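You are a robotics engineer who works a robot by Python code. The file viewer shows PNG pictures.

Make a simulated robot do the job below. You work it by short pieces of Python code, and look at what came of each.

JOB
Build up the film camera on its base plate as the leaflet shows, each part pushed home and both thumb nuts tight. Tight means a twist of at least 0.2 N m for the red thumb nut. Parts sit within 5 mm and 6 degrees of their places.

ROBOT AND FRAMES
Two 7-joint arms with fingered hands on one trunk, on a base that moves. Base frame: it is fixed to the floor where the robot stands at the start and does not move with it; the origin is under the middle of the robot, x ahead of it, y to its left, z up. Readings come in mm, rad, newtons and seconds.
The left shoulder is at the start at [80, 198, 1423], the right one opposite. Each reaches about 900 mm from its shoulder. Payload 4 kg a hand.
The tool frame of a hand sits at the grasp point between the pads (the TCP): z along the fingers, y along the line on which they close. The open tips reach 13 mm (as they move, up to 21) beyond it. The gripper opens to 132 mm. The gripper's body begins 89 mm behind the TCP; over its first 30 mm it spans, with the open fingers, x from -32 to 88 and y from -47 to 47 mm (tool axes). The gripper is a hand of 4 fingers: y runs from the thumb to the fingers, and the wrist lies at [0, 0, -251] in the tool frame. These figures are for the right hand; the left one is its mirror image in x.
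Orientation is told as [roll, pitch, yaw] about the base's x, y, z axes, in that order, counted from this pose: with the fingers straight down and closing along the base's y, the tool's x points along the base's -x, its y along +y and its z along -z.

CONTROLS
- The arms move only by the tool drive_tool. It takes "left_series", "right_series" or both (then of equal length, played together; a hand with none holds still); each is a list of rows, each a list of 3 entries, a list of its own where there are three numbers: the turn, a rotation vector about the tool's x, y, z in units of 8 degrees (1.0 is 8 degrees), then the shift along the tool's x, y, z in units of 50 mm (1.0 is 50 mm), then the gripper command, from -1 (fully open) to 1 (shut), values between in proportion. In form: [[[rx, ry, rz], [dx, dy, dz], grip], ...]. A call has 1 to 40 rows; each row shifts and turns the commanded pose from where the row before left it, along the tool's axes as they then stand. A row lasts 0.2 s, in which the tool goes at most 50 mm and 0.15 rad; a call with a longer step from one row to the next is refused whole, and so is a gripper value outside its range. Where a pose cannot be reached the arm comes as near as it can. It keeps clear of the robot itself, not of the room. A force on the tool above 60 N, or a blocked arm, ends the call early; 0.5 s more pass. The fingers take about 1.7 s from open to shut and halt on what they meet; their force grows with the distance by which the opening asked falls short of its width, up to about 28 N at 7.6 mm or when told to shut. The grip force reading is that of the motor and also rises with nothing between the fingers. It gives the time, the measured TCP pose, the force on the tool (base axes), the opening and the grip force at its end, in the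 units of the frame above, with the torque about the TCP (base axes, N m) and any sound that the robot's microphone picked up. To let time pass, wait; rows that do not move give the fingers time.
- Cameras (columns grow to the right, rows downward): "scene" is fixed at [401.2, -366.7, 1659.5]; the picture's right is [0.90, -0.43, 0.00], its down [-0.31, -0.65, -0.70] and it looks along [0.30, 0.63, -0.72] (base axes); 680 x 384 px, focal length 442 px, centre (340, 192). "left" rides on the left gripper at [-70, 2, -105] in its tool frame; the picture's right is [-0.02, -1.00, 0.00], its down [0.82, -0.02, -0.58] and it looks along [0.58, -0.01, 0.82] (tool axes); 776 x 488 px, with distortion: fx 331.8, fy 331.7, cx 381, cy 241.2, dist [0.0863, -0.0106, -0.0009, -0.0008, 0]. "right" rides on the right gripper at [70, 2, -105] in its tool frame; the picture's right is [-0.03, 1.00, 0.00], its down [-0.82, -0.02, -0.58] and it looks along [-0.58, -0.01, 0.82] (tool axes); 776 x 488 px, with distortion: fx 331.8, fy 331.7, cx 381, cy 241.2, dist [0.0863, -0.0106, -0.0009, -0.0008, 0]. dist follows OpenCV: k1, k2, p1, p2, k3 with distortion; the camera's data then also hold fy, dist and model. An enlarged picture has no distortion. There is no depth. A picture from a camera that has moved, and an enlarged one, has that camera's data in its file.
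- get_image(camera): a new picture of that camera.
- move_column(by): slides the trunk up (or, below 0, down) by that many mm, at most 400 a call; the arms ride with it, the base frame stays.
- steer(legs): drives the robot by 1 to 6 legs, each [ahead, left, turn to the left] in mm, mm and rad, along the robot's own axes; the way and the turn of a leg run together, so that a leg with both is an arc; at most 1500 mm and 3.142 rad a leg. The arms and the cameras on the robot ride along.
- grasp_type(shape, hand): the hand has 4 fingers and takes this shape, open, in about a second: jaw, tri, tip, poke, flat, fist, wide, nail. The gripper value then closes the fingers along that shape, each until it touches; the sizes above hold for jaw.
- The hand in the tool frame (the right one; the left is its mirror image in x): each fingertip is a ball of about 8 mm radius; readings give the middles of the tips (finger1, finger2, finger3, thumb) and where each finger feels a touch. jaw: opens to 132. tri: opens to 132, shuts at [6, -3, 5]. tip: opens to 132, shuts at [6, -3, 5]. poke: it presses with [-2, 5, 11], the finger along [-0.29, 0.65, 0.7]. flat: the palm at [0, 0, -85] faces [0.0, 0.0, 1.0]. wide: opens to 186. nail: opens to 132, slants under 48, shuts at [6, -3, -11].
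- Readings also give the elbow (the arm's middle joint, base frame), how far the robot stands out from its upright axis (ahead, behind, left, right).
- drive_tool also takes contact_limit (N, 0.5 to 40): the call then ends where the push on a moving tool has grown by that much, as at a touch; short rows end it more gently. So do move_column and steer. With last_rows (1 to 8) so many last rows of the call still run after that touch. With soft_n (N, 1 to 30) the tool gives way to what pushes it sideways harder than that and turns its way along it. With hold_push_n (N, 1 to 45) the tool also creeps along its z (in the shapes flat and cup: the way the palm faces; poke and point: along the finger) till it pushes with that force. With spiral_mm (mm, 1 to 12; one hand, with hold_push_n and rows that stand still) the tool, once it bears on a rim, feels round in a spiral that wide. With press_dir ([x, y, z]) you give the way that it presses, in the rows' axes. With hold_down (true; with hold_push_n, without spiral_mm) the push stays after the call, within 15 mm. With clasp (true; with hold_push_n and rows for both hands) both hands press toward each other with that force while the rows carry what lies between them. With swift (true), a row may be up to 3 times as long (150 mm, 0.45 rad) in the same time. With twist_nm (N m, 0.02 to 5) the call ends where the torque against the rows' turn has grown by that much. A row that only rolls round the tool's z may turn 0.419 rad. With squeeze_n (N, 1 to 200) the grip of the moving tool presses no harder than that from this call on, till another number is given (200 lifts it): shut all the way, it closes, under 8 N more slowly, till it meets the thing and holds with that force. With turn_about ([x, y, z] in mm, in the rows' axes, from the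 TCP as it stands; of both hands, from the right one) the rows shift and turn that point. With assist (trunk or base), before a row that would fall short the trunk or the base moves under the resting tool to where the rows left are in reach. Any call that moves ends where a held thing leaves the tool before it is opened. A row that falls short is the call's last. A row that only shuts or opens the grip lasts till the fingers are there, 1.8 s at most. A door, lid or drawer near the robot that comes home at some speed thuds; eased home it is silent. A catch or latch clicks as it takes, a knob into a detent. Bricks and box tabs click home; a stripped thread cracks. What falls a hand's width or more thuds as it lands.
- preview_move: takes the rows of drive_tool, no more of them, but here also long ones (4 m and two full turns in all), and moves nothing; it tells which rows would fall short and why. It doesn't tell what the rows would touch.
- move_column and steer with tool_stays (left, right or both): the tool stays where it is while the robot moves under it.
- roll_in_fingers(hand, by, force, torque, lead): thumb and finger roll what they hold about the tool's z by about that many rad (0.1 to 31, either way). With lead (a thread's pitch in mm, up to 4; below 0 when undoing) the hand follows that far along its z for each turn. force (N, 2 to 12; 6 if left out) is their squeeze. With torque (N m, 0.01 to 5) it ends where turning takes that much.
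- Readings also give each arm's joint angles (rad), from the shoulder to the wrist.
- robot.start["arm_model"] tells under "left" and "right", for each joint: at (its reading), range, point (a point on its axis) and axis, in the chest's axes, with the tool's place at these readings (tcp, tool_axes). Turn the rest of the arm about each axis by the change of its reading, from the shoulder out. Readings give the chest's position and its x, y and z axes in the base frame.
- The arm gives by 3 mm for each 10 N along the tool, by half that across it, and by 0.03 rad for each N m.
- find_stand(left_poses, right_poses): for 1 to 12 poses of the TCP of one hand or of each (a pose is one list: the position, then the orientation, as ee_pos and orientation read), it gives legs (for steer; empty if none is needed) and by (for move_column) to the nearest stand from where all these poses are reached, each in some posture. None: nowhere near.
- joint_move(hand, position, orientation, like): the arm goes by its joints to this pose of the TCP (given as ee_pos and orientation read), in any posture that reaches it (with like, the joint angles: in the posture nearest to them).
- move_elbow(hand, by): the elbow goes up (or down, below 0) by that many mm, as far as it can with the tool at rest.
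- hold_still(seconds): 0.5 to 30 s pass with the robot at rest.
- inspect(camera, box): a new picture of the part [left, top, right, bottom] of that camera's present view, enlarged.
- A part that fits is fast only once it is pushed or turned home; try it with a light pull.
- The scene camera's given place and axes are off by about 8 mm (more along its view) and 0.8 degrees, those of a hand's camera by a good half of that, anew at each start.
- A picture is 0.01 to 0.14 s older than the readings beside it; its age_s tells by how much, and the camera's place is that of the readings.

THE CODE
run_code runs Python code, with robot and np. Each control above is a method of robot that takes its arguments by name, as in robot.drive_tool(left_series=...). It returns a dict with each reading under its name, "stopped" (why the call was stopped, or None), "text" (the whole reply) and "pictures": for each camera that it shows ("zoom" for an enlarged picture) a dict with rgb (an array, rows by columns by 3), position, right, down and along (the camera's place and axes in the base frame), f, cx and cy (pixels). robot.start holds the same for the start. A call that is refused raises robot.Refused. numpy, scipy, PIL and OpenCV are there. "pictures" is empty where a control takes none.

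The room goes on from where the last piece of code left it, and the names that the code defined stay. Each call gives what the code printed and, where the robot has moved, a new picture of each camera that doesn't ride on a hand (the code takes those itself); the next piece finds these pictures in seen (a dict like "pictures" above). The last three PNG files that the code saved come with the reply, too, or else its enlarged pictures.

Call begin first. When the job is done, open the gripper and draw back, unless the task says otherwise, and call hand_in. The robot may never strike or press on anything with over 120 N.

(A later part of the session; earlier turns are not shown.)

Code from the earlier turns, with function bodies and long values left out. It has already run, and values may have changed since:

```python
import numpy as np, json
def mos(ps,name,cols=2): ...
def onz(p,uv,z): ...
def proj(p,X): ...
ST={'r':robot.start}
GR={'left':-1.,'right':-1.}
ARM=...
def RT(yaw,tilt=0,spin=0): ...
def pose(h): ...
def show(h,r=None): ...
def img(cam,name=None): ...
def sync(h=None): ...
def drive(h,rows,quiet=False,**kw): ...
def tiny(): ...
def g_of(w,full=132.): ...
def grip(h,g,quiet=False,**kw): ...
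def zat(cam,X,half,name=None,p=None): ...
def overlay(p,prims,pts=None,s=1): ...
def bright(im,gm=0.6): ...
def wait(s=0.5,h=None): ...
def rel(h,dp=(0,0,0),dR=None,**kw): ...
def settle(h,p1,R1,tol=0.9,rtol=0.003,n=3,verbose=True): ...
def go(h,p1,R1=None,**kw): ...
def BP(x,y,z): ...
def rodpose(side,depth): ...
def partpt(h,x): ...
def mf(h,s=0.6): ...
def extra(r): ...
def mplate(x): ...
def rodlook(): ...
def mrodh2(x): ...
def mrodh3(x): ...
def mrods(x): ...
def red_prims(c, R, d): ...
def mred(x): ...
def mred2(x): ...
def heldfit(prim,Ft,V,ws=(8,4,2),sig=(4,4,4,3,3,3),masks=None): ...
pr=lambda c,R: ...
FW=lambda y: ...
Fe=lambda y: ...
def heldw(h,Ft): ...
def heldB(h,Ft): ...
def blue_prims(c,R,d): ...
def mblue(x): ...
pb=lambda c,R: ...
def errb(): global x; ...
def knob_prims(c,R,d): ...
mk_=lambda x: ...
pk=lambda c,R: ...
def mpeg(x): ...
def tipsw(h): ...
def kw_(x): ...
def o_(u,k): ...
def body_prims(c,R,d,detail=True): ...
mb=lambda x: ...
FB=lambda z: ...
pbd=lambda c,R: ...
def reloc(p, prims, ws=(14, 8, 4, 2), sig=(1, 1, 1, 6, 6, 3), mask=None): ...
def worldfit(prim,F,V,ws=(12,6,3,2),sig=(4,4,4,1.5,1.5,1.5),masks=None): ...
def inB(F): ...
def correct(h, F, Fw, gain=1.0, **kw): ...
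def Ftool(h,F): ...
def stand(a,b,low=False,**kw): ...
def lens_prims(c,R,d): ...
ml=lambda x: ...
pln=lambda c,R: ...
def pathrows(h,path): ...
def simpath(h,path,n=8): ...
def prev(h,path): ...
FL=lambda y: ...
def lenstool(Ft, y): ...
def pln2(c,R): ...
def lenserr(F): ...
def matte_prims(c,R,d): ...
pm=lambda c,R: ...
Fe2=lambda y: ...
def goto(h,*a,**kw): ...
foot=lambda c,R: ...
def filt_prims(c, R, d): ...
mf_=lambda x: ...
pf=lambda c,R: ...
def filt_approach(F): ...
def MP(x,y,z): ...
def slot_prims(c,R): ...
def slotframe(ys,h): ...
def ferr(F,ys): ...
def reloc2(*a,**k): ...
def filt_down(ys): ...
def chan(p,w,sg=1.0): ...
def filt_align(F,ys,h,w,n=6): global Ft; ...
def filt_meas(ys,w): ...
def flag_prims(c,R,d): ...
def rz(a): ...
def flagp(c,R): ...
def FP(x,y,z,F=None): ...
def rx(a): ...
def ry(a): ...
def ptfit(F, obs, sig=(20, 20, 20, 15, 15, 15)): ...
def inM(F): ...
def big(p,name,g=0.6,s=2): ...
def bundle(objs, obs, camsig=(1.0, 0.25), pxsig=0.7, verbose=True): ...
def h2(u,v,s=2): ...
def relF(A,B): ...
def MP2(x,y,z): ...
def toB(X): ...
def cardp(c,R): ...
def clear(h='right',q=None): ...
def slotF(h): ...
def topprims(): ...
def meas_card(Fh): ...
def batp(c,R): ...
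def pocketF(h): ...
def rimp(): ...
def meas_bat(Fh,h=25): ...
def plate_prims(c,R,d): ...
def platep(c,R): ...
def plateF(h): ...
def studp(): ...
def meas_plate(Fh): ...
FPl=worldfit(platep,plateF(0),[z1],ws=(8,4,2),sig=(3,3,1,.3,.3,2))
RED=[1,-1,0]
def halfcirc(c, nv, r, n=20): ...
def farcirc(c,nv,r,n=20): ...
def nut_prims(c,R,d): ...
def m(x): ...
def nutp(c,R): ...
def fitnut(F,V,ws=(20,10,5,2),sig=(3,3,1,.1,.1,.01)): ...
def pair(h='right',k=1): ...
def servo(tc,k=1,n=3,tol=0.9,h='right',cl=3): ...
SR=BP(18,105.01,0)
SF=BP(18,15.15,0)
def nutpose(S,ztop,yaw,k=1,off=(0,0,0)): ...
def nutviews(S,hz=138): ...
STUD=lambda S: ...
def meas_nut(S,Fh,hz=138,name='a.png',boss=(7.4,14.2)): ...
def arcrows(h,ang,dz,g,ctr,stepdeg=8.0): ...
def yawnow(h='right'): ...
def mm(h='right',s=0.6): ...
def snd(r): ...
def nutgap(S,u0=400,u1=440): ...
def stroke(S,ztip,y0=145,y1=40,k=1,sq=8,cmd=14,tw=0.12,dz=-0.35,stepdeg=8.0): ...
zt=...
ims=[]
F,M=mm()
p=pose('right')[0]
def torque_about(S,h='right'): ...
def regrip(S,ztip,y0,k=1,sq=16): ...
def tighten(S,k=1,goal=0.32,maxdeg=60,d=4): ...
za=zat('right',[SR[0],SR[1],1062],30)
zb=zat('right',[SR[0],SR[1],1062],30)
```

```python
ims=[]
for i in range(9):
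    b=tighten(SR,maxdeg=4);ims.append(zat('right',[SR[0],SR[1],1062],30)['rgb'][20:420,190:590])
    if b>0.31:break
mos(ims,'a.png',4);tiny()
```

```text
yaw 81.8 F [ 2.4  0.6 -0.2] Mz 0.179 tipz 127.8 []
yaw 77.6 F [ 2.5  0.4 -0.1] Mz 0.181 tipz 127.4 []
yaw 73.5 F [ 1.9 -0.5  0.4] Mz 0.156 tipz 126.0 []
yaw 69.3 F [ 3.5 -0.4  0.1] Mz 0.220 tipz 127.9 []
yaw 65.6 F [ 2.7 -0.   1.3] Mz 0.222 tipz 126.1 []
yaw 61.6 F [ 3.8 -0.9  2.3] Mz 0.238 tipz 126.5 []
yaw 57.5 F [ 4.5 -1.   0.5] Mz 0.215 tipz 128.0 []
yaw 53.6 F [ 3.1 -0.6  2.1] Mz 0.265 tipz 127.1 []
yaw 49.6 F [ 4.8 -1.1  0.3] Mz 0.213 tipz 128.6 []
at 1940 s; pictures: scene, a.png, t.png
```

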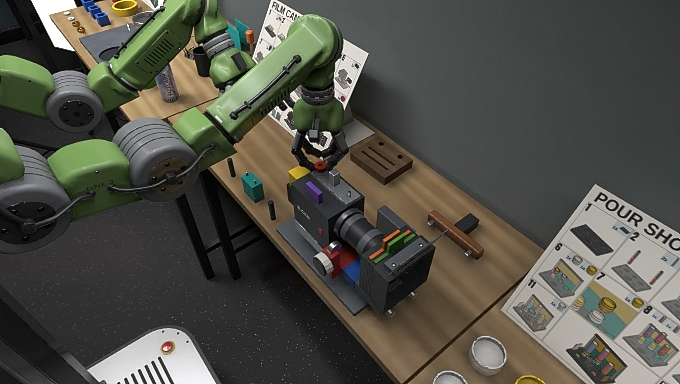

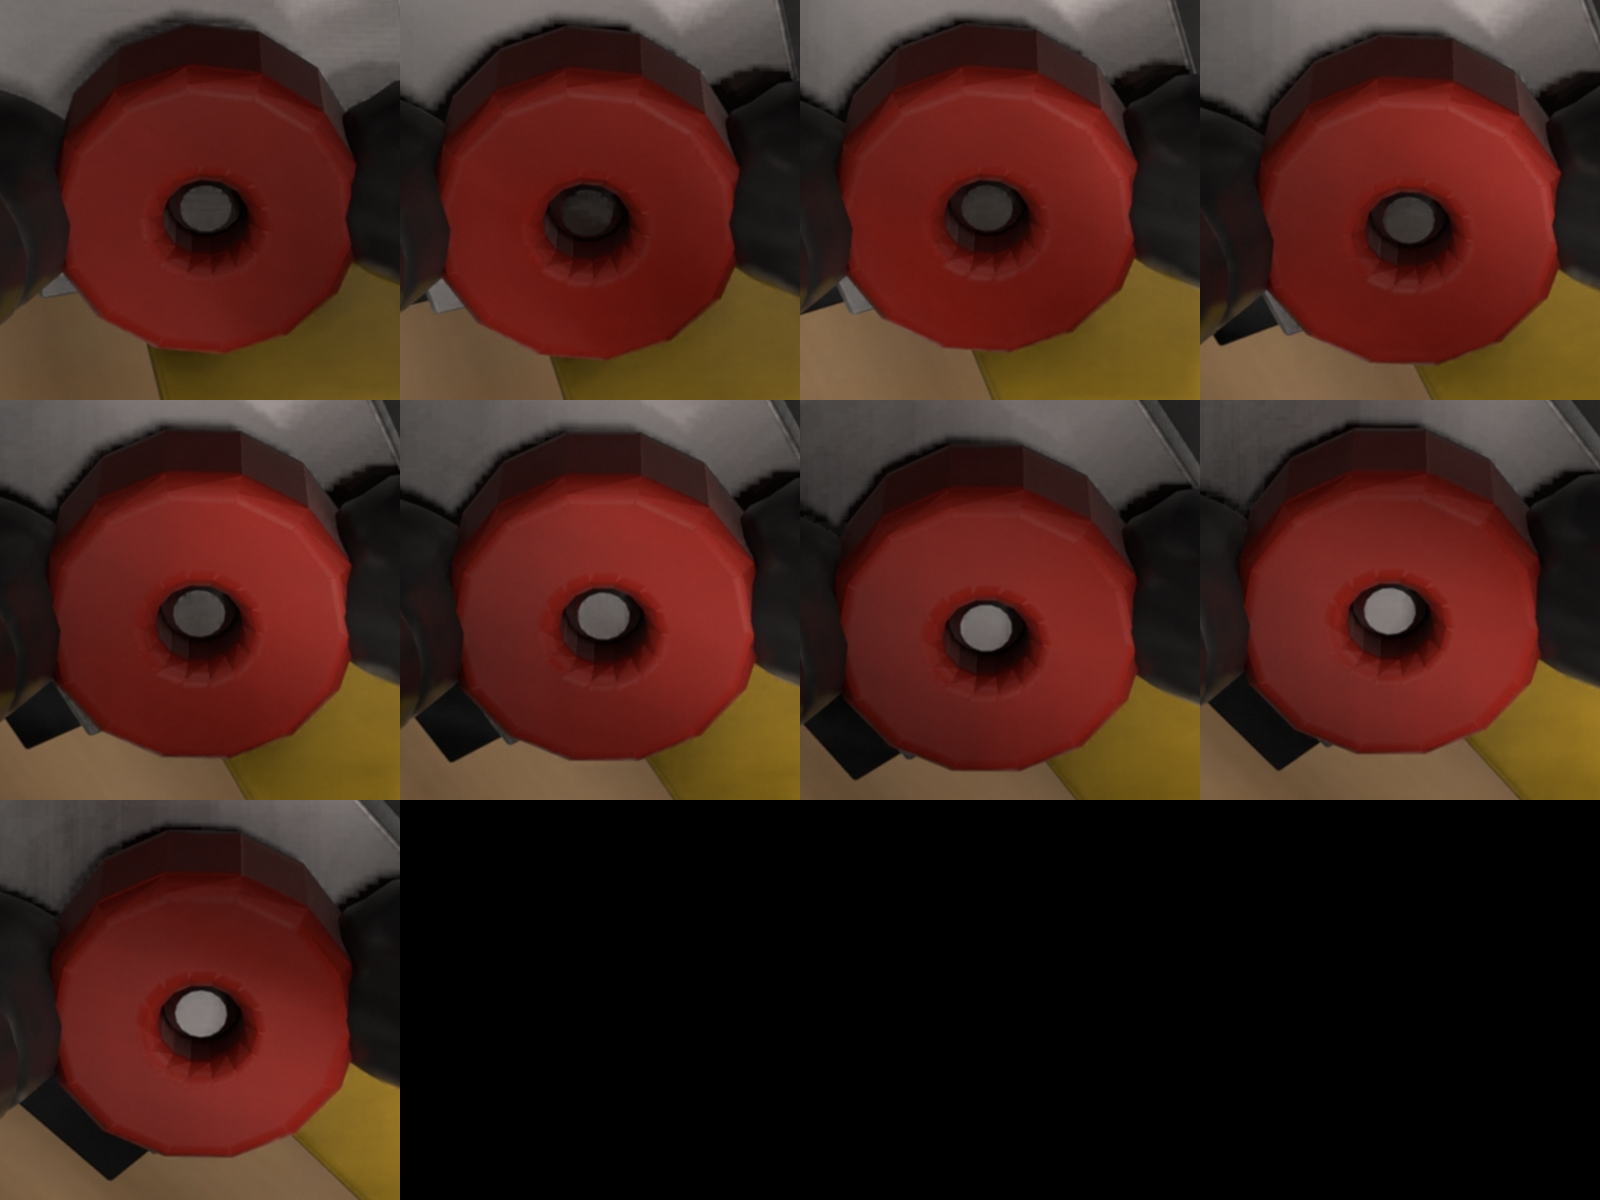

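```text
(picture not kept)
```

```python
regrip(SR,127.3,135,sq=22)
ims=[]
for i in range(12):
    b=tighten(SR,maxdeg=6,d=6);ims.append(zat('right',[SR[0],SR[1],1062],30)['rgb'][20:420,190:590])
    if b>0.335:break
mos(ims,'a.png',4);tiny()
```

```text
regrip e [ 0.2 -0.4  0.1] tips [ 17.5 105.6 127.7] [[17.0, 12.9, 5.3], None, None, [19.1, -11.9, 4.5]] gf 22.2 (array([-0.01, -0.23,  1.84]), np.float64(0.09304914526176322))
yaw 129.4 F [0.  0.5 2.1] Mz 0.224 tipz 126.4 []
yaw 123.5 F [ 0.8 -1.9 -0. ] Mz 0.091 tipz 128.2 []
yaw 117.3 F [ 2.4 -3.4  0.1] Mz 0.115 tipz 129.0 []
yaw 111.3 F [-0.3 -3.1  0.2] Mz 0.094 tipz 129.0 []
yaw 105.5 F [ 0.7 -2.9  1.7] Mz 0.116 tipz 129.1 []
yaw 99.5 F [-1.3 -1.3  2.1] Mz 0.214 tipz 127.6 []
yaw 93.7 F [0.5 0.1 2.5] Mz 0.285 tipz 128.0 []
yaw 87.8 F [ 0.5  1.3 -0. ] Mz 0.306 tipz 128.6 []
yaw 81.9 F [1.  0.4 1.9] Mz 0.313 tipz 128.2 []
yaw 75.7 F [-1.3  0.1 -0.2] Mz 0.320 tipz 129.4 []
yaw 69.8 F [-0.1  0.8 -0.2] Mz 0.284 tipz 126.8 []
yaw 63.7 F [ 0.3 -1.5 -0.1] Mz 0.275 tipz 128.2 []
at 1984 s; pictures: scene, a.png, t.png
```

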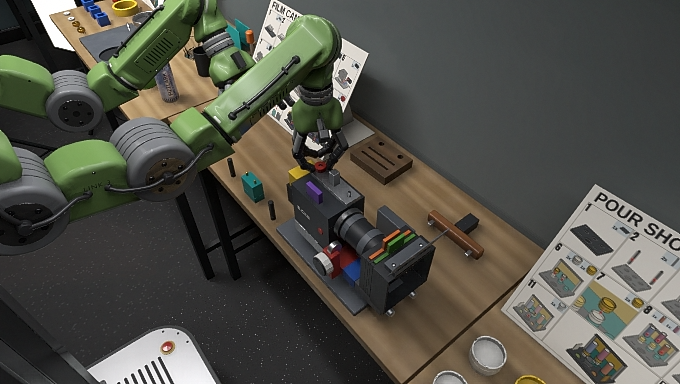

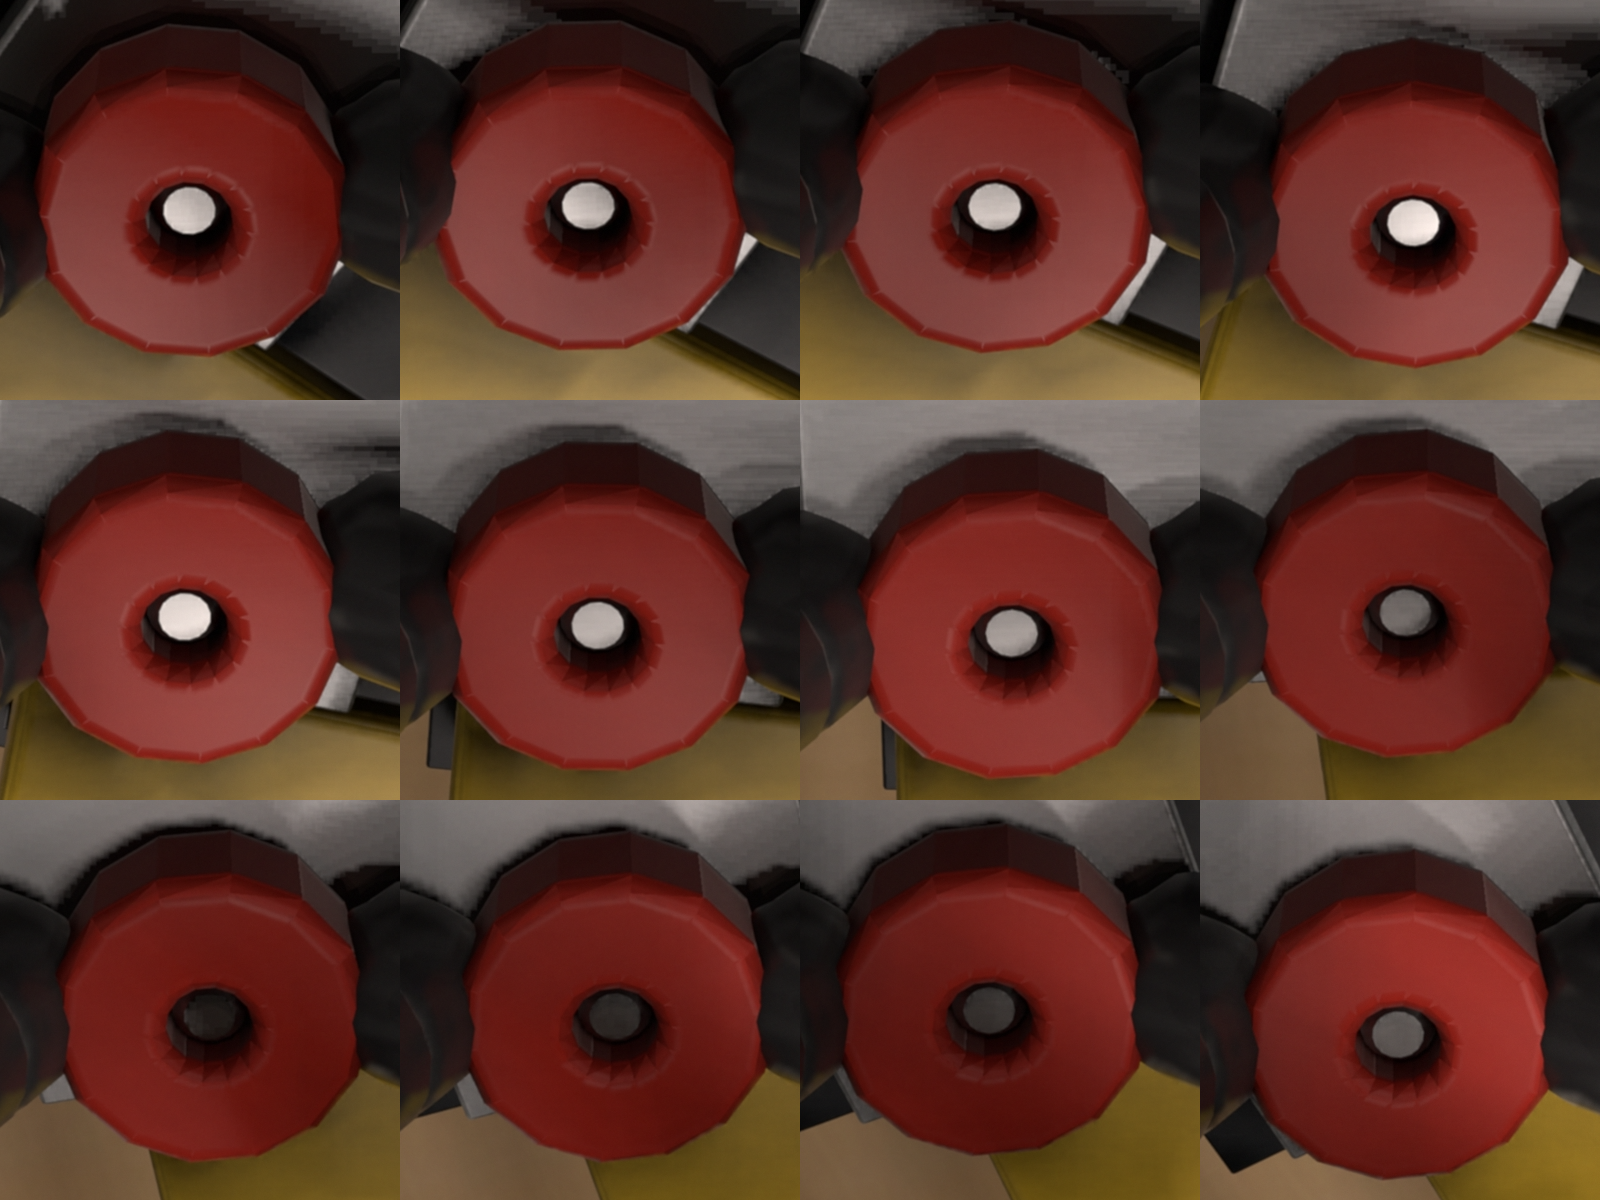

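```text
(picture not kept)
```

```python
grip('right',g_of(14),quiet=True,squeeze_n=8);grip('right',g_of(34),quiet=True,squeeze_n=200);wait(.5);sync('right')
rel('right',[0,0,55],step=8,quiet=True);wait(.5)
za=nutgap(SR)[0];zs=zat('scene',BP(10,60,120),90)
print(ARM['right']['rng'])
goto('left',[620,330,1180],RT(-55,32,140),quiet=True);goto('left',[600,450,1230],RT(-20,32,70),quiet=True);goto('left',[620,520,1235],RT(0,35,20),quiet=True)
goto('right',[640,90,1125],RT(0,8),quiet=True)
stand(60,720);show('right')
Rg=RT(0);tip=Rg@np.array([18,0,5.]);FN=(np.array([603,620,876.5]),np.eye(3))
goto('right',FN[0]+[0,0,120]-tip,Rg,g=g_of(40),quiet=True);wait(.8)
r1=img('right');z1=zat('right',FN[0],45,p=r1)
mos([bright(za['rgb']),zs,overlay(z1,nutp(*FN)),r1],'a.png');tiny()
```

```text
[[-1.87  1.87]
 [-1.15  2.16]
 [-0.45  1.66]
 [ 0.03  2.57]
 [-2.86  2.86]
 [-2.86  2.86]
 [-3.    3.  ]]
base [ 59.84 710.04  -0.42] None chest [  66.65  713.95 1418.  ]
R t 2005.4 p [ 592.7  531.2 1125.6] z[0.138, -0.003, -0.99] y[0.011, 1.0, -0.002] F [-0.9 -0.8  0.5] M [0.01 0.02 0.01] op 35.2 gf 0.2 q [-0.05 -0.17  1.41  0.94  1.92  2.76  0.41] el [ 282.  520. 1232.]
at 2008 s; pictures: scene, a.png, t.png
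```

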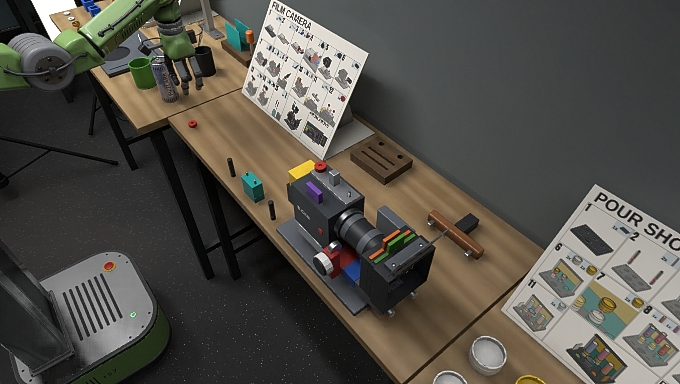

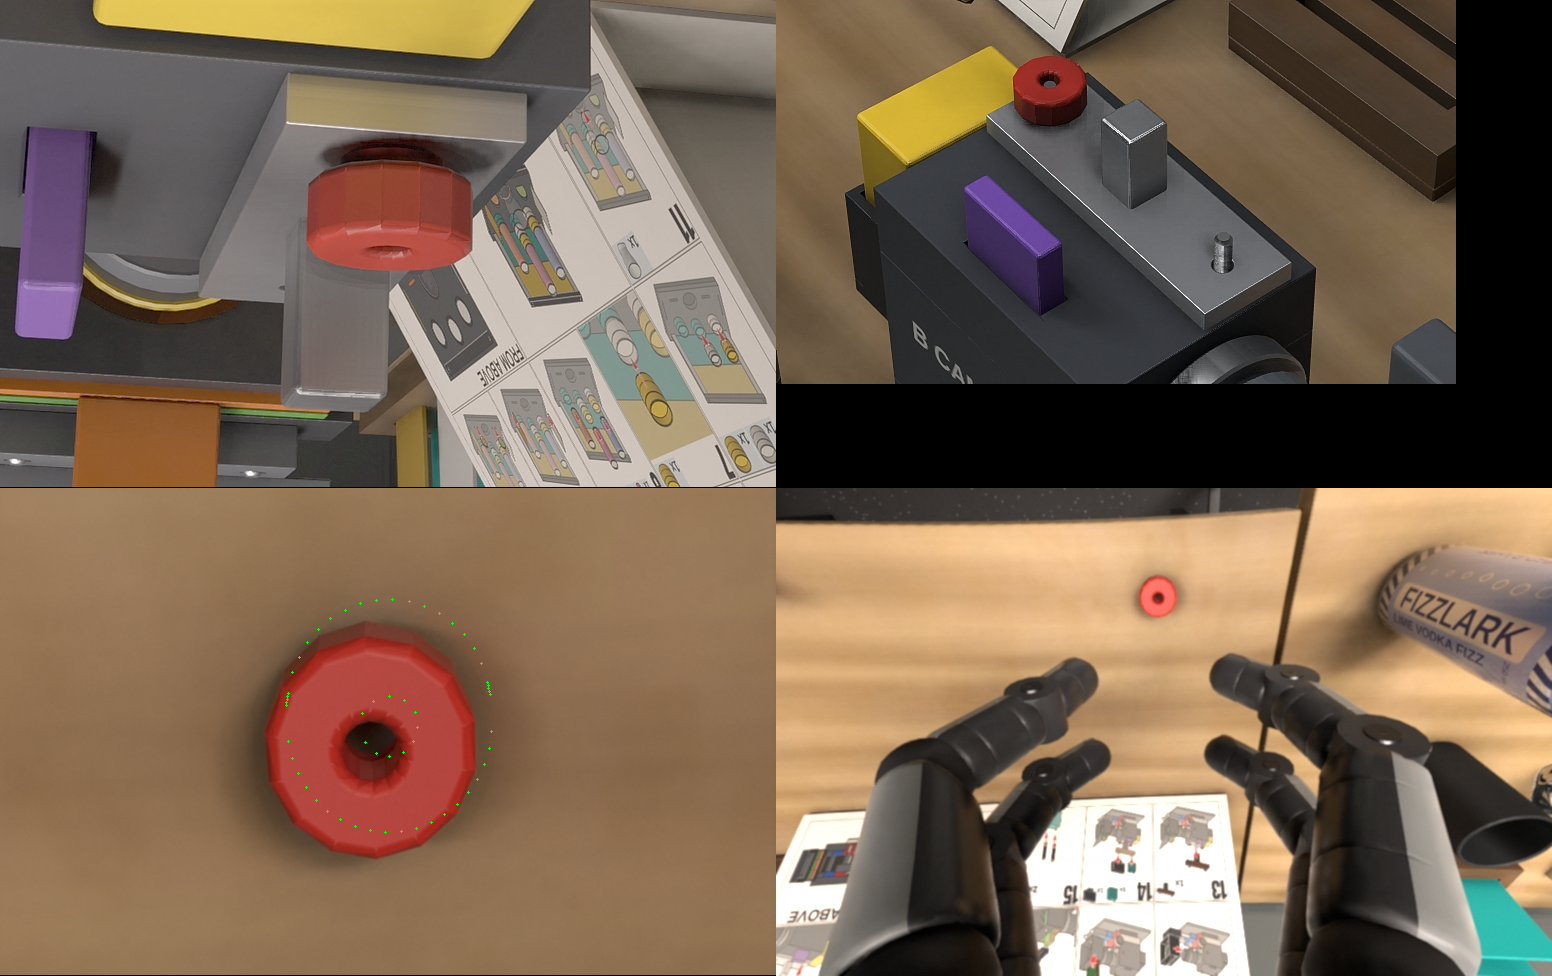

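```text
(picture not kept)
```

```python
FN=(onz(z1,(372,265),876),np.eye(3));print(FN[0])
goto('right',FN[0]+[0,0,25]-tip,Rg,step=15,quiet=True);settle('right',FN[0]+[0,0,16]-tip,Rg);wait(.6)
z1=zat('right',FN[0],35);FN=fitnut(FN,[z1],sig=(3,3,.5,.1,.1,.01));print(FN[0])
servo(FN[0]+[0,0,-4.3],n=4,tol=0.7);wait(.5)
z2=zat('right',FN[0],35);FN=fitnut(FN,[z2],sig=(3,3,.5,.1,.1,.01));print(FN[0]-pair())
servo(FN[0]+[0,0,-4.3],n=3,tol=0.7)
grip('right',g_of(14),squeeze_n=8);wait(.5);print((tipsw('right')-FN[0]).round(1).tolist(),ST['r']['right_touch'])
rel('right',[0,0,25],step=5);wait(.6)
z3=zat('right',pair(),35);F2=worldfit(nutp,(pair()+[0,0,4.3],FN[1]),[chan(z3,RED)],ws=(20,10,5,2),sig=(3,3,.5,.1,.1,.01));Ft=Ftool('right',F2);print(Ft[0])
mos([overlay(z2,nutp(*FN)),overlay(z3,nutp(*F2))],'a.png');tiny()
```

```text
[605.73 617.94 876.  ]
R t 2011.9 p [624.6 617.6 897.6] z[0.002, 0.002, -1.0] y[0.004, 1.0, 0.002] F [-0.8 -0.7 -0.7] M [ 0.02  0.01 -0.02] op 40.9 gf 0.1 q [-0.22  0.23  0.55  0.87  2.47  2.02  1.11] el [ 321.  551. 1160.] 
fit [-0.49  0.55 -0.06 -0.   -0.    0.  ] sd [0.08 0.03 0.2  0.1  0.1  0.01] n 58 inl 35
[605.24 618.49 875.94]
servo [0.5 0.5 0.1]
fit [ 0.63 -1.1   0.15  0.   -0.    0.  ] sd [0.08 0.03 0.16 0.1  0.1  0.01] n 58 inl 34
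[1.   0.68 4.23]
servo [0.1 0.7 0.3]
R t 2016.7 p [624.6 616.8 876.7] z[0.002, 0.002, -1.0] y[0.002, 1.0, 0.002] F [ 0.9 -0.2  0.8] M [-0.03  0.02  0.01] op 19.2 gf 8.0 q [-0.22  0.26  0.49  0.84  2.51  1.94  1.16] el [ 324.  552. 1158.] 
[[0.1, 17.7, -3.9], [36.1, 6.7, 0.1], [36.2, -7.5, -1.7], [0.1, -18.7, -5.5]] [[19.5, 12.5, 5.1], None, None, [19.5, -12.0, 4.3]]
R t 2018.6 p [625.3 619.3 900.6] z[0.004, 0.002, -1.0] y[0.004, 1.0, 0.002] F [-0.3  1.  -0.2] M [ 0.01 -0.01  0.  ] op 18.1 gf 8.2 q [-0.22  0.24  0.55  0.87  2.46  2.03  1.11] el [ 321.  555. 1162.] 
fit [ 0.45 -0.69  0.6   0.   -0.    0.  ] sd [0.09 0.03 0.18 0.1  0.1  0.01] n 57 inl 33
[18.14 -0.68  0.35]
at 2019 s; pictures: scene, a.png, t.png
```

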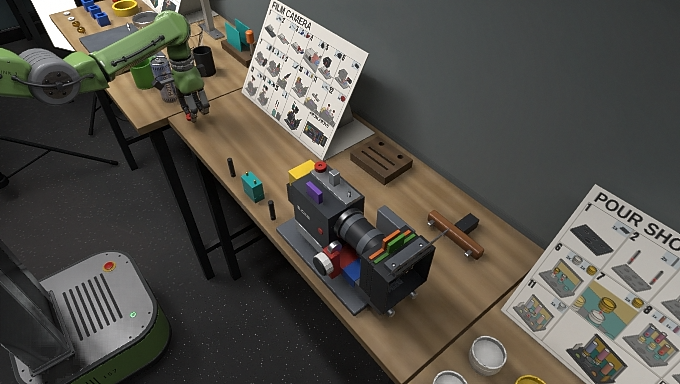

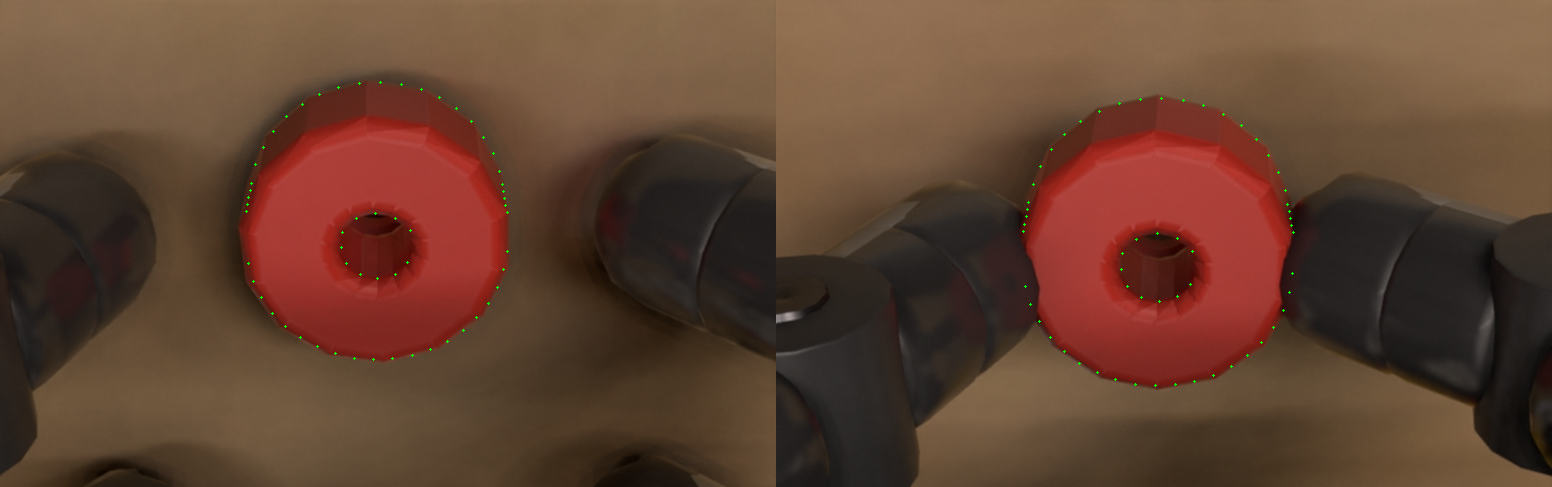

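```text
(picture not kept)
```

```python
goto('right',[625,600,1020],step=20,quiet=True);goto('right',[625,520,1130],RT(-38),step=20,quiet=True)
stand(110,220);show('right')
Rs=RT(-38);pt=np.array([SF[0],SF[1],930+130+14.3+6])-Rs@Ft[0]
prev('right',[(pt+[0,0,25],Rs),(pt,Rs),nutpose(SF,1066,-90),nutpose(SF,1062,-138)])
lp=[([620,380,1220],RT(-20,32,70)),([610,290,1180],RT(-50,32,140)),([605,175,1100],RT(-70,36,180))]
prev('left',lp)
goto('right',pt+[0,0,35],Rs,step=20,quiet=True)
for p_,R_ in lp: goto('left',p_,R_,quiet=True)
go('right',pt,Rs,step=6);wait(.8)
V=nutviews(SF);Fh=heldw('right',Ft)
mos([overlay(v,nutp(*Fh)+STUD(SF)+platep(*FPl)) for v in V]+[img('left')],'a.png');tiny()
```

```text
base [120.82 221.71   1.01] None chest [ 122.88  218.33 1432.3 ]
R t 2027.2 p [ 683.9   35.6 1133.2] z[0.003, 0.0, -1.0] y[0.596, 0.803, 0.002] F [ 0.2 -0.5 -0.4] M [ 0.04 -0.02 -0.03] op 18.6 gf 7.6 q [-0.01  0.1   1.37  0.55  1.99  2.7   1.08] el [ 390.   29. 1283.] 
  sim [ 687.76  -26.31 1105.65] [0.11 0.12 1.26 0.6  2.07 2.61 1.06] el [ 395.    3. 1269.] err 0.000
  sim [ 687.76  -26.31 1080.65] [0.11 0.11 1.18 0.66 2.12 2.54 1.12] el [ 392.    3. 1253.] err 0.000
  sim [ 673.05  -33.68 1066.5 ] [0.13 0.08 1.03 0.89 2.01 2.67 1.9 ] el [ 383.    0. 1223.] err 0.000
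  sim [ 659.68  -27.72 1062.5 ] [0.12 0.06 0.94 1.05 1.87 2.83 2.6 ] el [ 374.    3. 1204.] err 0.000
13 every row is in reach
  sim [ 620.  380. 1220.] [ 0.02 -0.42  1.35  1.58  1.28 -2.6   1.18] el [ 286.  419. 1208.] err 0.000
  sim [ 610.  290. 1180.] [-0.09 -0.17  0.93  1.73  1.68 -2.79 -0.14] el [ 313.  408. 1171.] err 0.000
  sim [ 605.  175. 1100.] [-0.29  0.15  0.23  1.93  1.41 -2.37 -1.35] el [ 315.  383. 1124.] err 0.000
21 every row is in reach
R t 2041.3 p [ 687.7  -27.7 1081.3] z[0.002, -0.003, -1.0] y[0.615, 0.789, -0.001] F [ 0.5  0.9 -0.1] M [-0.01  0.    0.02] op 18.3 gf 8.2 q [0.12 0.09 1.28 0.56 2.16 2.5  1.15] el [ 384.    4. 1258.]
at 2042 s; pictures: scene, a.png, t.png
```

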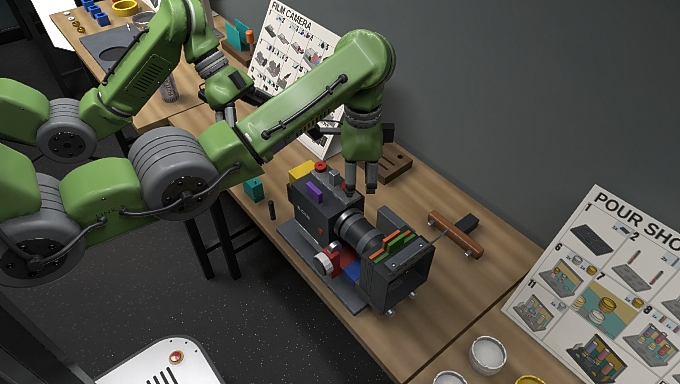

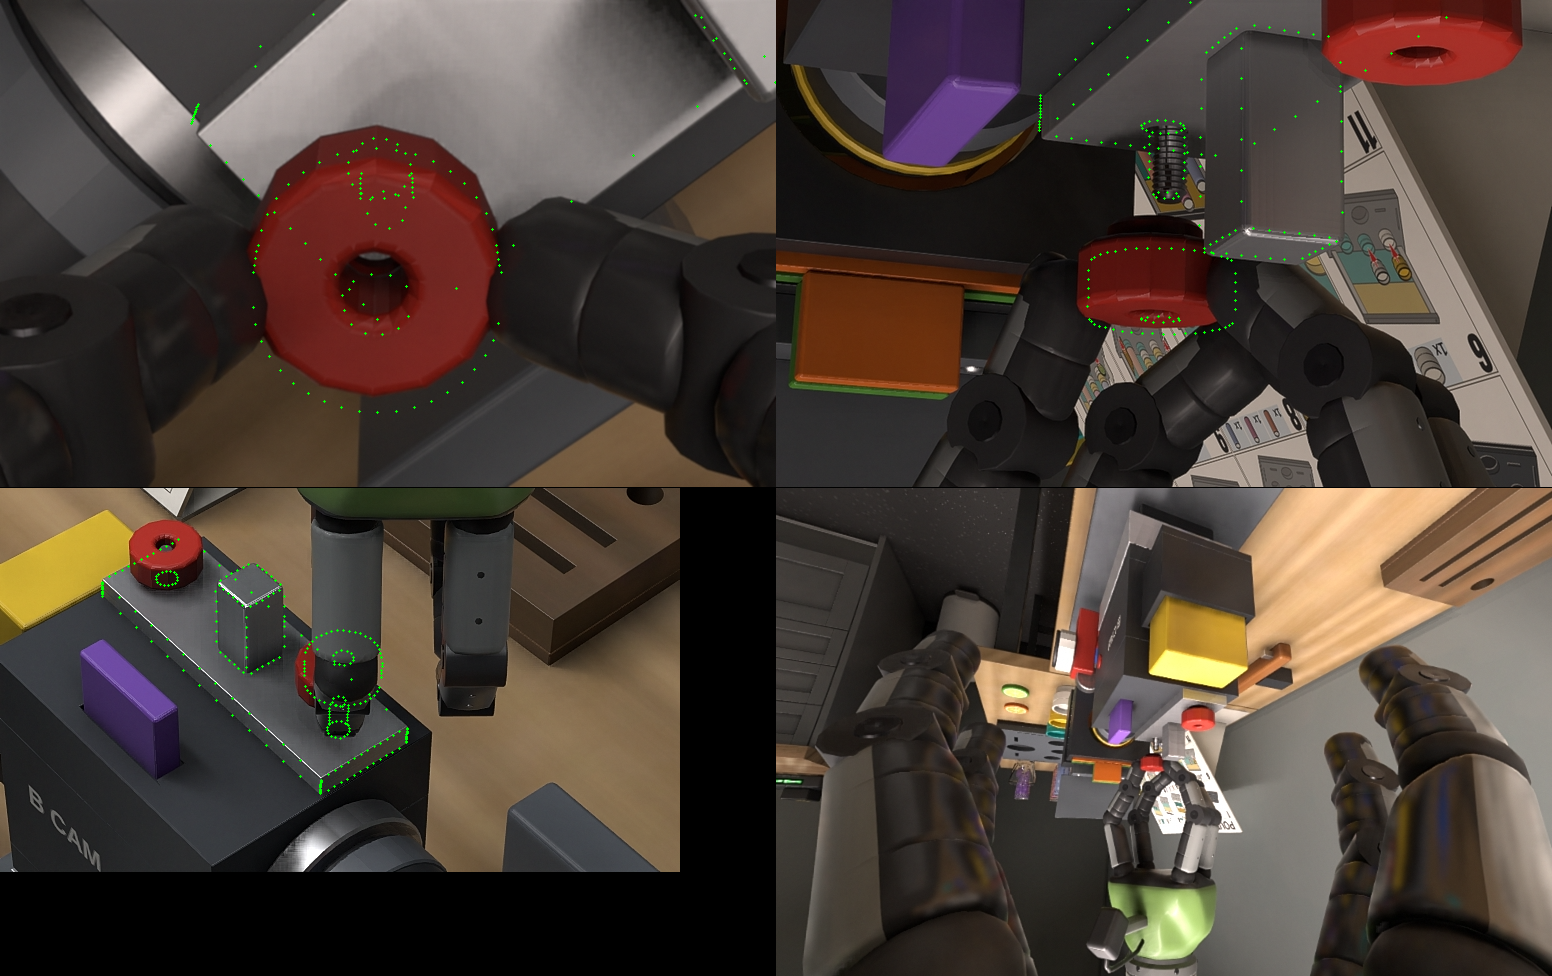

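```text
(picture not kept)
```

```python
rel('right',[1.8,-1.3,-3],quiet=True);wait(.7)
V=nutviews(SF,134);fix=platep(*FPl)+STUD(SF)
reloc2(V[1],fix,ws=(8,4,2),sig=(2,2,2,6,6,3));reloc2(V[0],fix[:2],ws=(14,7,3,2));reloc2(V[2],fix,ws=(6,3,2))
Fh=(np.array([SF[0],SF[1],pair()[2]+4.3]),np.eye(3));print(toB(pair()))
mos([overlay(v,nutp(*Fh)+fix) for v in V]+[bright(V[1]['rgb'])],'a.png');tiny()
```

```text
[ 19.83  14.11 143.74]
at 2043 s; pictures: scene, a.png, t.png
```

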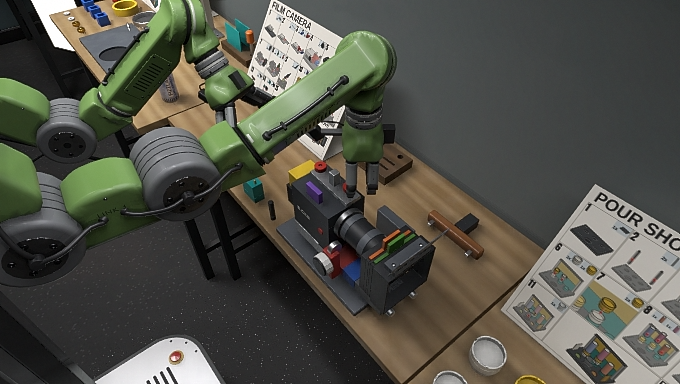

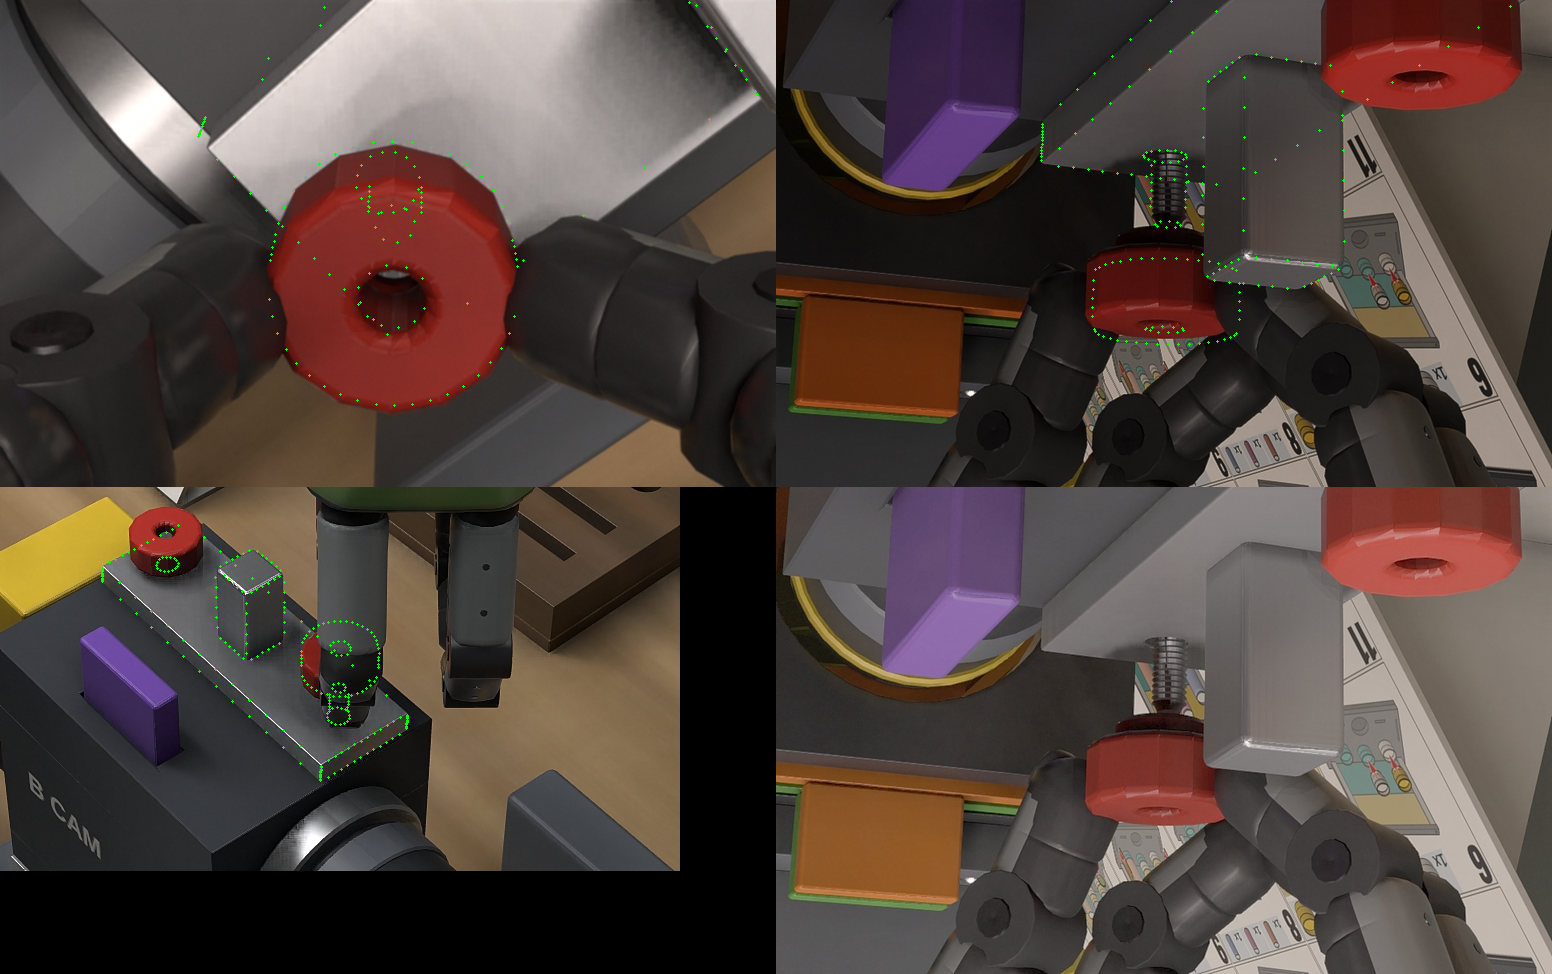

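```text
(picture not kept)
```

```python
r=rel('right',[0.5,0,-14],step=1,contact_limit=2.5);wait(.5);f=mf('right');print(toB(pair()),f)
for i in range(2):
    if toB(pair())[2]<133.3 and np.hypot(*f[:2])<1.3:break
    rel('right',[f[0]*0.45,f[1]*0.45,0],quiet=True)
    r=rel('right',[0,0,-5],step=0.8,contact_limit=2.5,quiet=True);wait(.5);f=mf('right');print(toB(pair()),f)
zb=zat('left',[SF[0],SF[1],1062],25);zr=zat('right',[SF[0],SF[1],1068],30)
mos([bright(zb['rgb']),zr],'a.png');tiny()
```

```text
R t 2046.7 p [ 688.3  -27.6 1067.9] z[0.0, 0.0, -1.0] y[0.617, 0.787, 0.0] F [0.3 1.6 1.1] M [-0.   -0.01 -0.03] op 17.8 gf 8.0 q [0.12 0.09 1.23 0.59 2.19 2.46 1.18] el [ 386.    6. 1255.] STOP stopped in row 14 (right hand): the force on the tool changed by as much as was asked; the commanded pose now lies on the row's line, as far along as the tool got
[ 20.32  13.87 132.63] [-0.32  2.52 -0.47]
R t 2049.3 p [ 688.8  -27.4 1067.8] z[0.0, 0.0, -1.0] y[0.616, 0.788, 0.0] F [-0.6 -1.5  0.2] M [0.03 0.05 0.  ] op 17.8 gf 8.0 q [0.12 0.09 1.23 0.59 2.18 2.46 1.18] el [ 389.    6. 1253.] STOP stopped in row 3 (right hand): the force on the tool changed by as much as was asked; the commanded pose now lies on the row's line, as far along as the tool got
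[ 20.36  14.55 132.15] [ 0.86 -2.03  2.18]
R t 2052.3 p [ 689.7  -28.2 1067.9] z[0.0, 0.0, -1.0] y[0.616, 0.788, 0.0] F [-0.7 -0.2  0.8] M [-0.01  0.02  0.03] op 17.5 gf 8.2 q [0.12 0.1  1.23 0.59 2.19 2.46 1.18] el [ 386.    6. 1254.] STOP stopped in row 3 (right hand): the force on the tool changed by as much as was asked; the commanded pose now lies on the row's line, as far along as the tool got
[ 19.91  14.36 132.76] [-0.77  0.33  1.  ]
at 2053 s; pictures: scene, a.png, t.png
```

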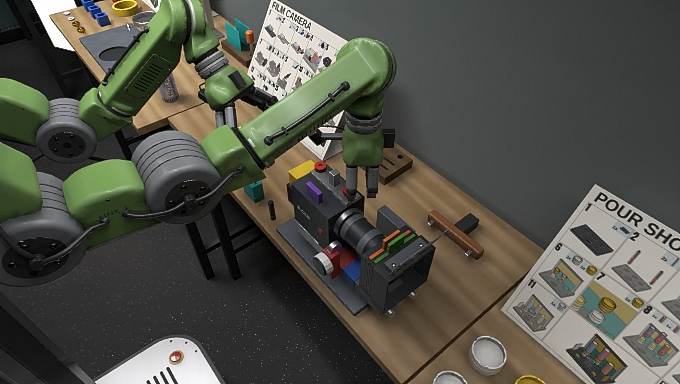

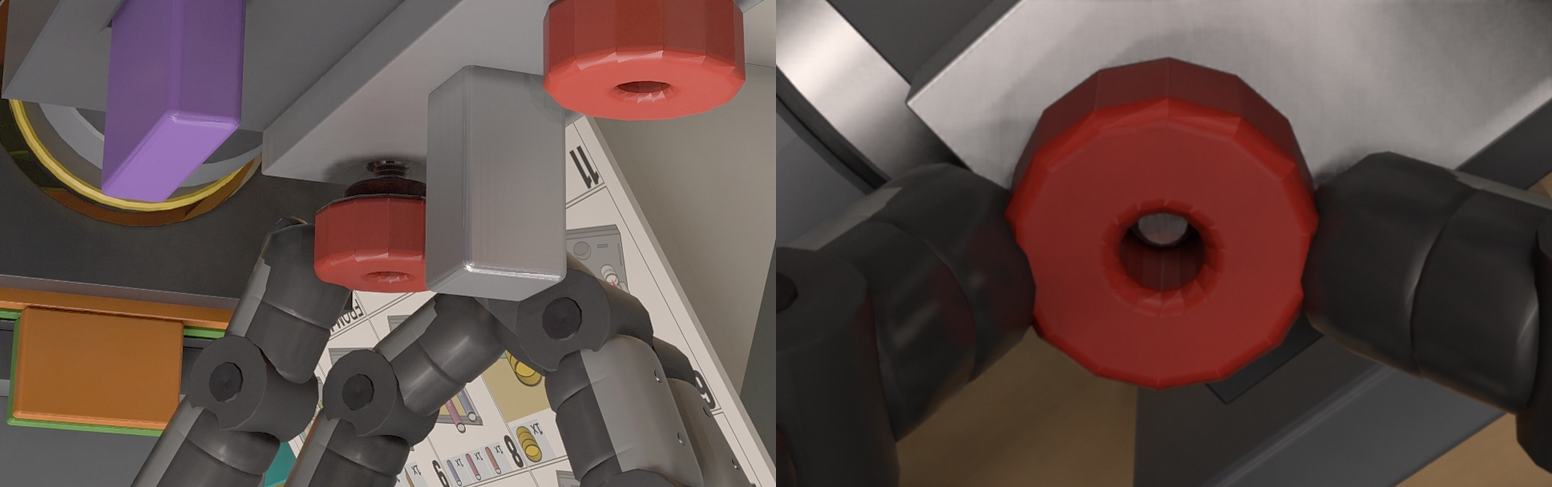

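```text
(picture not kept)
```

```python
def nutgap(S):
    z=zat('left',[S[0],S[1],1062],25);im=z['rgb'].astype(float);red=(im[...,0]>1.8*im[...,1])&(im[...,0]>1.8*im[...,2])&(im[...,0]>25)
    uc=int(proj(z,[S[0],S[1],1062])[0][0]);col=red[130:330,uc-15:uc+15];vs=[np.nonzero(c)[0]+130 for c in col.T if c.sum()>20]
    return z,(float(np.median([v.min() for v in vs])),float(np.median([v.max() for v in vs]))) if vs else None
rel('right',[0,0,-0.8],quiet=True);print(mf('right'))
r=drive('right',arcrows('right',-97,-0.3,GR['right'],(19.9,0,0)),twist_nm=0.15);print(yawnow(),toB(pair()),mf('right'),snd(r))
ims=[];zt=131.7
for i in range(8):
    r,z=stroke(SF,zt,y0=-36,y1=-135,dz=-0.27);ims.append(bright(z['rgb'])[100:330,220:560]);zt-=0.275
    if r['stopped']:break
mos(ims,'a.png',4);tiny()
```

```text
[0.31 0.68 1.37]
R t 2057.8 p [ 658.8  -29.8 1068.8] z[0.005, 0.004, -1.0] y[0.703, -0.711, 0.001] F [-0.4 -2.3  0.8] M [ 0.02 -0.03  0.04] op 17.6 gf 3.5 q [0.13 0.02 1.04 0.98 1.92 2.78 2.6 ] el [ 367.    2. 1212.] 
-135.29623568578685 [ 16.92  13.18 133.41] [-0.56 -1.56  0.87] []
gap px (198.0, 289.0) e [-0.3  0.2  1.9] f0 [ 0.1 -0.1  0.6] yaw -135 f [-0.8 -0.  -1.4] Mz 0.050 tip [ 18.7  14.7 132.7] [] t 2072.8
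gap px (213.0, 288.0) e [ 0.3  0.  -0.5] f0 [0.1 0.5 0.3] yaw -135 f [1.8 1.5 0.2] Mz 0.024 tip [ 19.1  16.5 130. ] [] t 2085.0
gap px (195.0, 286.0) e [-0.6  0.3  0.3] f0 [0.4 0.3 0.1] yaw -135 f [-0.5  0.  -0.4] Mz 0.014 tip [ 18.8  15.5 130.7] [] t 2096.2
gap px (194.0, 285.0) e [-0.7 -0.   0.6] f0 [-0.5 -0.4 -0. ] yaw -135 f [-0.2 -0.2  0.3] Mz 0.010 tip [ 19.2  14.3 130. ] [] t 2108.4
gap px (138.5, 283.0) e [ 0.  -0.   1.2] f0 [-0.6  0.2  0.1] yaw -135 f [2.3 0.1 0.2] Mz 0.015 tip [ 18.6  16.  131.3] [] t 2121.6
gap px (189.5, 282.0) e [ 0.7 -1.6 -1.2] f0 [-0.1 -0.  -0.2] yaw -135 f [1.4 1.5 1.4] Mz 0.017 tip [ 18.1  16.2 130.1] [] t 2134.8
gap px (188.0, 280.0) e [-0.3  0.6 -0.1] f0 [-0.5 -0.4  0.1] yaw -135 f [-1.6 -1.2  0.4] Mz 0.024 tip [ 17.9  15.5 128.8] [] t 2146.2
gap px (189.0, 279.0) e [-0.4 -0.1 -0.3] f0 [-0.6 -0.2 -0. ] yaw -135 f [-2.5  0.9 -0.3] Mz 0.027 tip [ 19.4  15.5 128.8] [] t 2158.7
at 2159 s; pictures: scene, a.png, t.png
```

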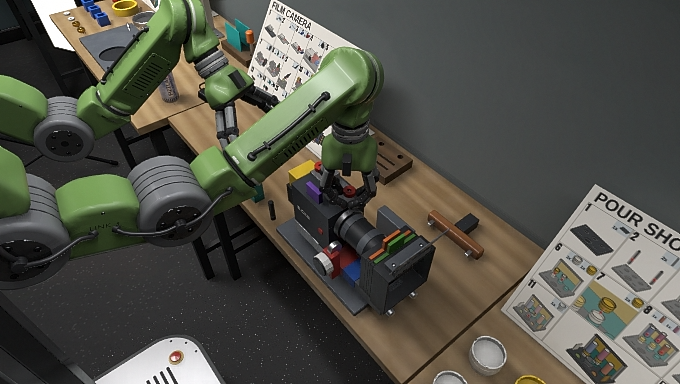

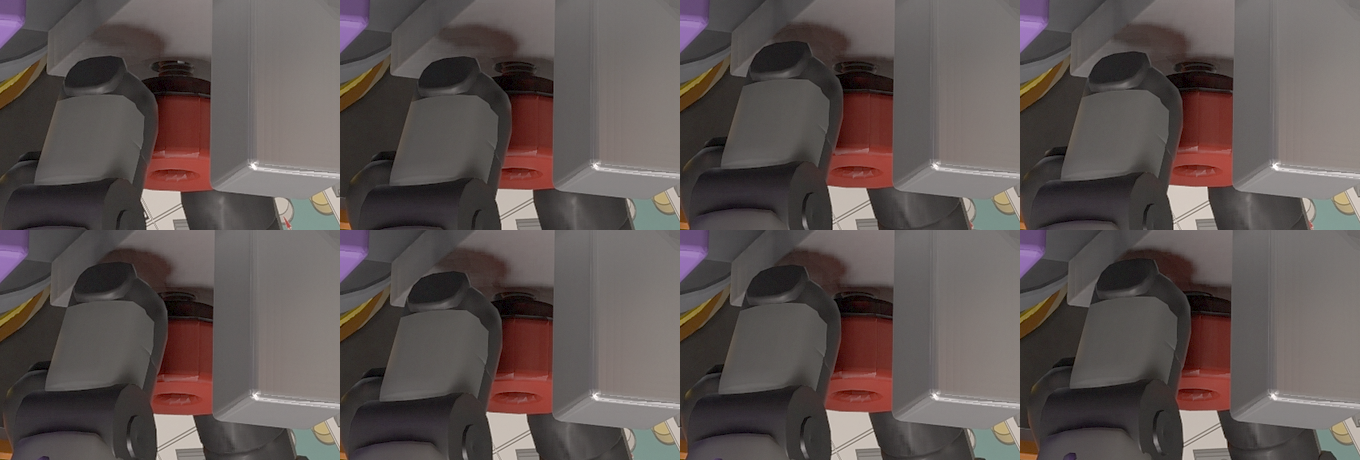

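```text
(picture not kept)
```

```python
ims=[]
for i in range(12):
    r,z=stroke(SF,max(zt,128.0),y0=-36,y1=-135,dz=-0.25,stepdeg=7,tw=0.13);ims.append(bright(z['rgb'])[100:330,220:560]);zt-=0.275
    if r['stopped']:break
print(torque_about(SF))
mos(ims,'a.png',4);tiny()
```

```text
gap px (141.0, 277.0) e [-1.9  0.5  0.3] f0 [-1.  -0.5 -0.3] yaw -135 f [-1.4  0.8  0.8] Mz 0.032 tip [ 17.6  14.8 128.3] [] t 2172.2
gap px (183.0, 276.0) e [0.6 0.2 0.1] f0 [-0.4 -0.4  0.2] yaw -135 f [-2.9  0.   0.3] Mz 0.026 tip [ 18.2  16.2 130.8] [] t 2184.3
gap px (138.0, 275.0) e [-1.2 -0.   0.5] f0 [ 0.3 -0.1  0.3] yaw -135 f [0.5 2.  0.2] Mz -0.001 tip [ 17.8  14.3 129.4] [] t 2197.6
gap px (180.0, 273.0) e [-1.2 -0.  -0.1] f0 [-0.   1.3 -0. ] yaw -135 f [-0.6  1.9  0.3] Mz 0.036 tip [ 17.   13.4 126.8] [] t 2211.1
gap px (166.0, 272.0) e [-0.3 -0.   0.1] f0 [-0.2 -0.5  1.3] yaw -135 f [-1.7 -0.6 -0.5] Mz -0.004 tip [ 19.4  15.3 127. ] [] t 2223.9
gap px (177.0, 270.0) e [ 0.8 -0.4 -0.8] f0 [-0.6 -0.8  0.5] yaw -135 f [-2.   0.6  0.3] Mz -0.002 tip [ 18.7  15.7 127.9] [] t 2236.7
R t 2250.9 p [ 660.5  -30.2 1063.1] z[0.01, -0.0, -1.0] y[0.707, -0.707, 0.007] F [-2.5 -0.5 -0.3] M [ 0.01 -0.01  0.08] op 16.8 gf 8.2 q [0.13 0.   1.09 0.92 2.02 2.66 2.7 ] el [ 365.    3. 1221.] STOP stopped in row 15 (right hand): the torque grew by the amount asked; the commanded pose is now the measured one
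gap px (178.0, 269.0) e [ 1.7 -0.6  0.9] f0 [-1.4 -0.4 -0.2] yaw -135 f [-2.8  0.5  0.1] Mz 0.073 tip [ 17.7  14.  128.3] [] t 2251.5
(array([-2.38,  0.09,  0.11]), np.float64(0.0741058861567046))
at 2253 s; pictures: scene, a.png, t.png
```

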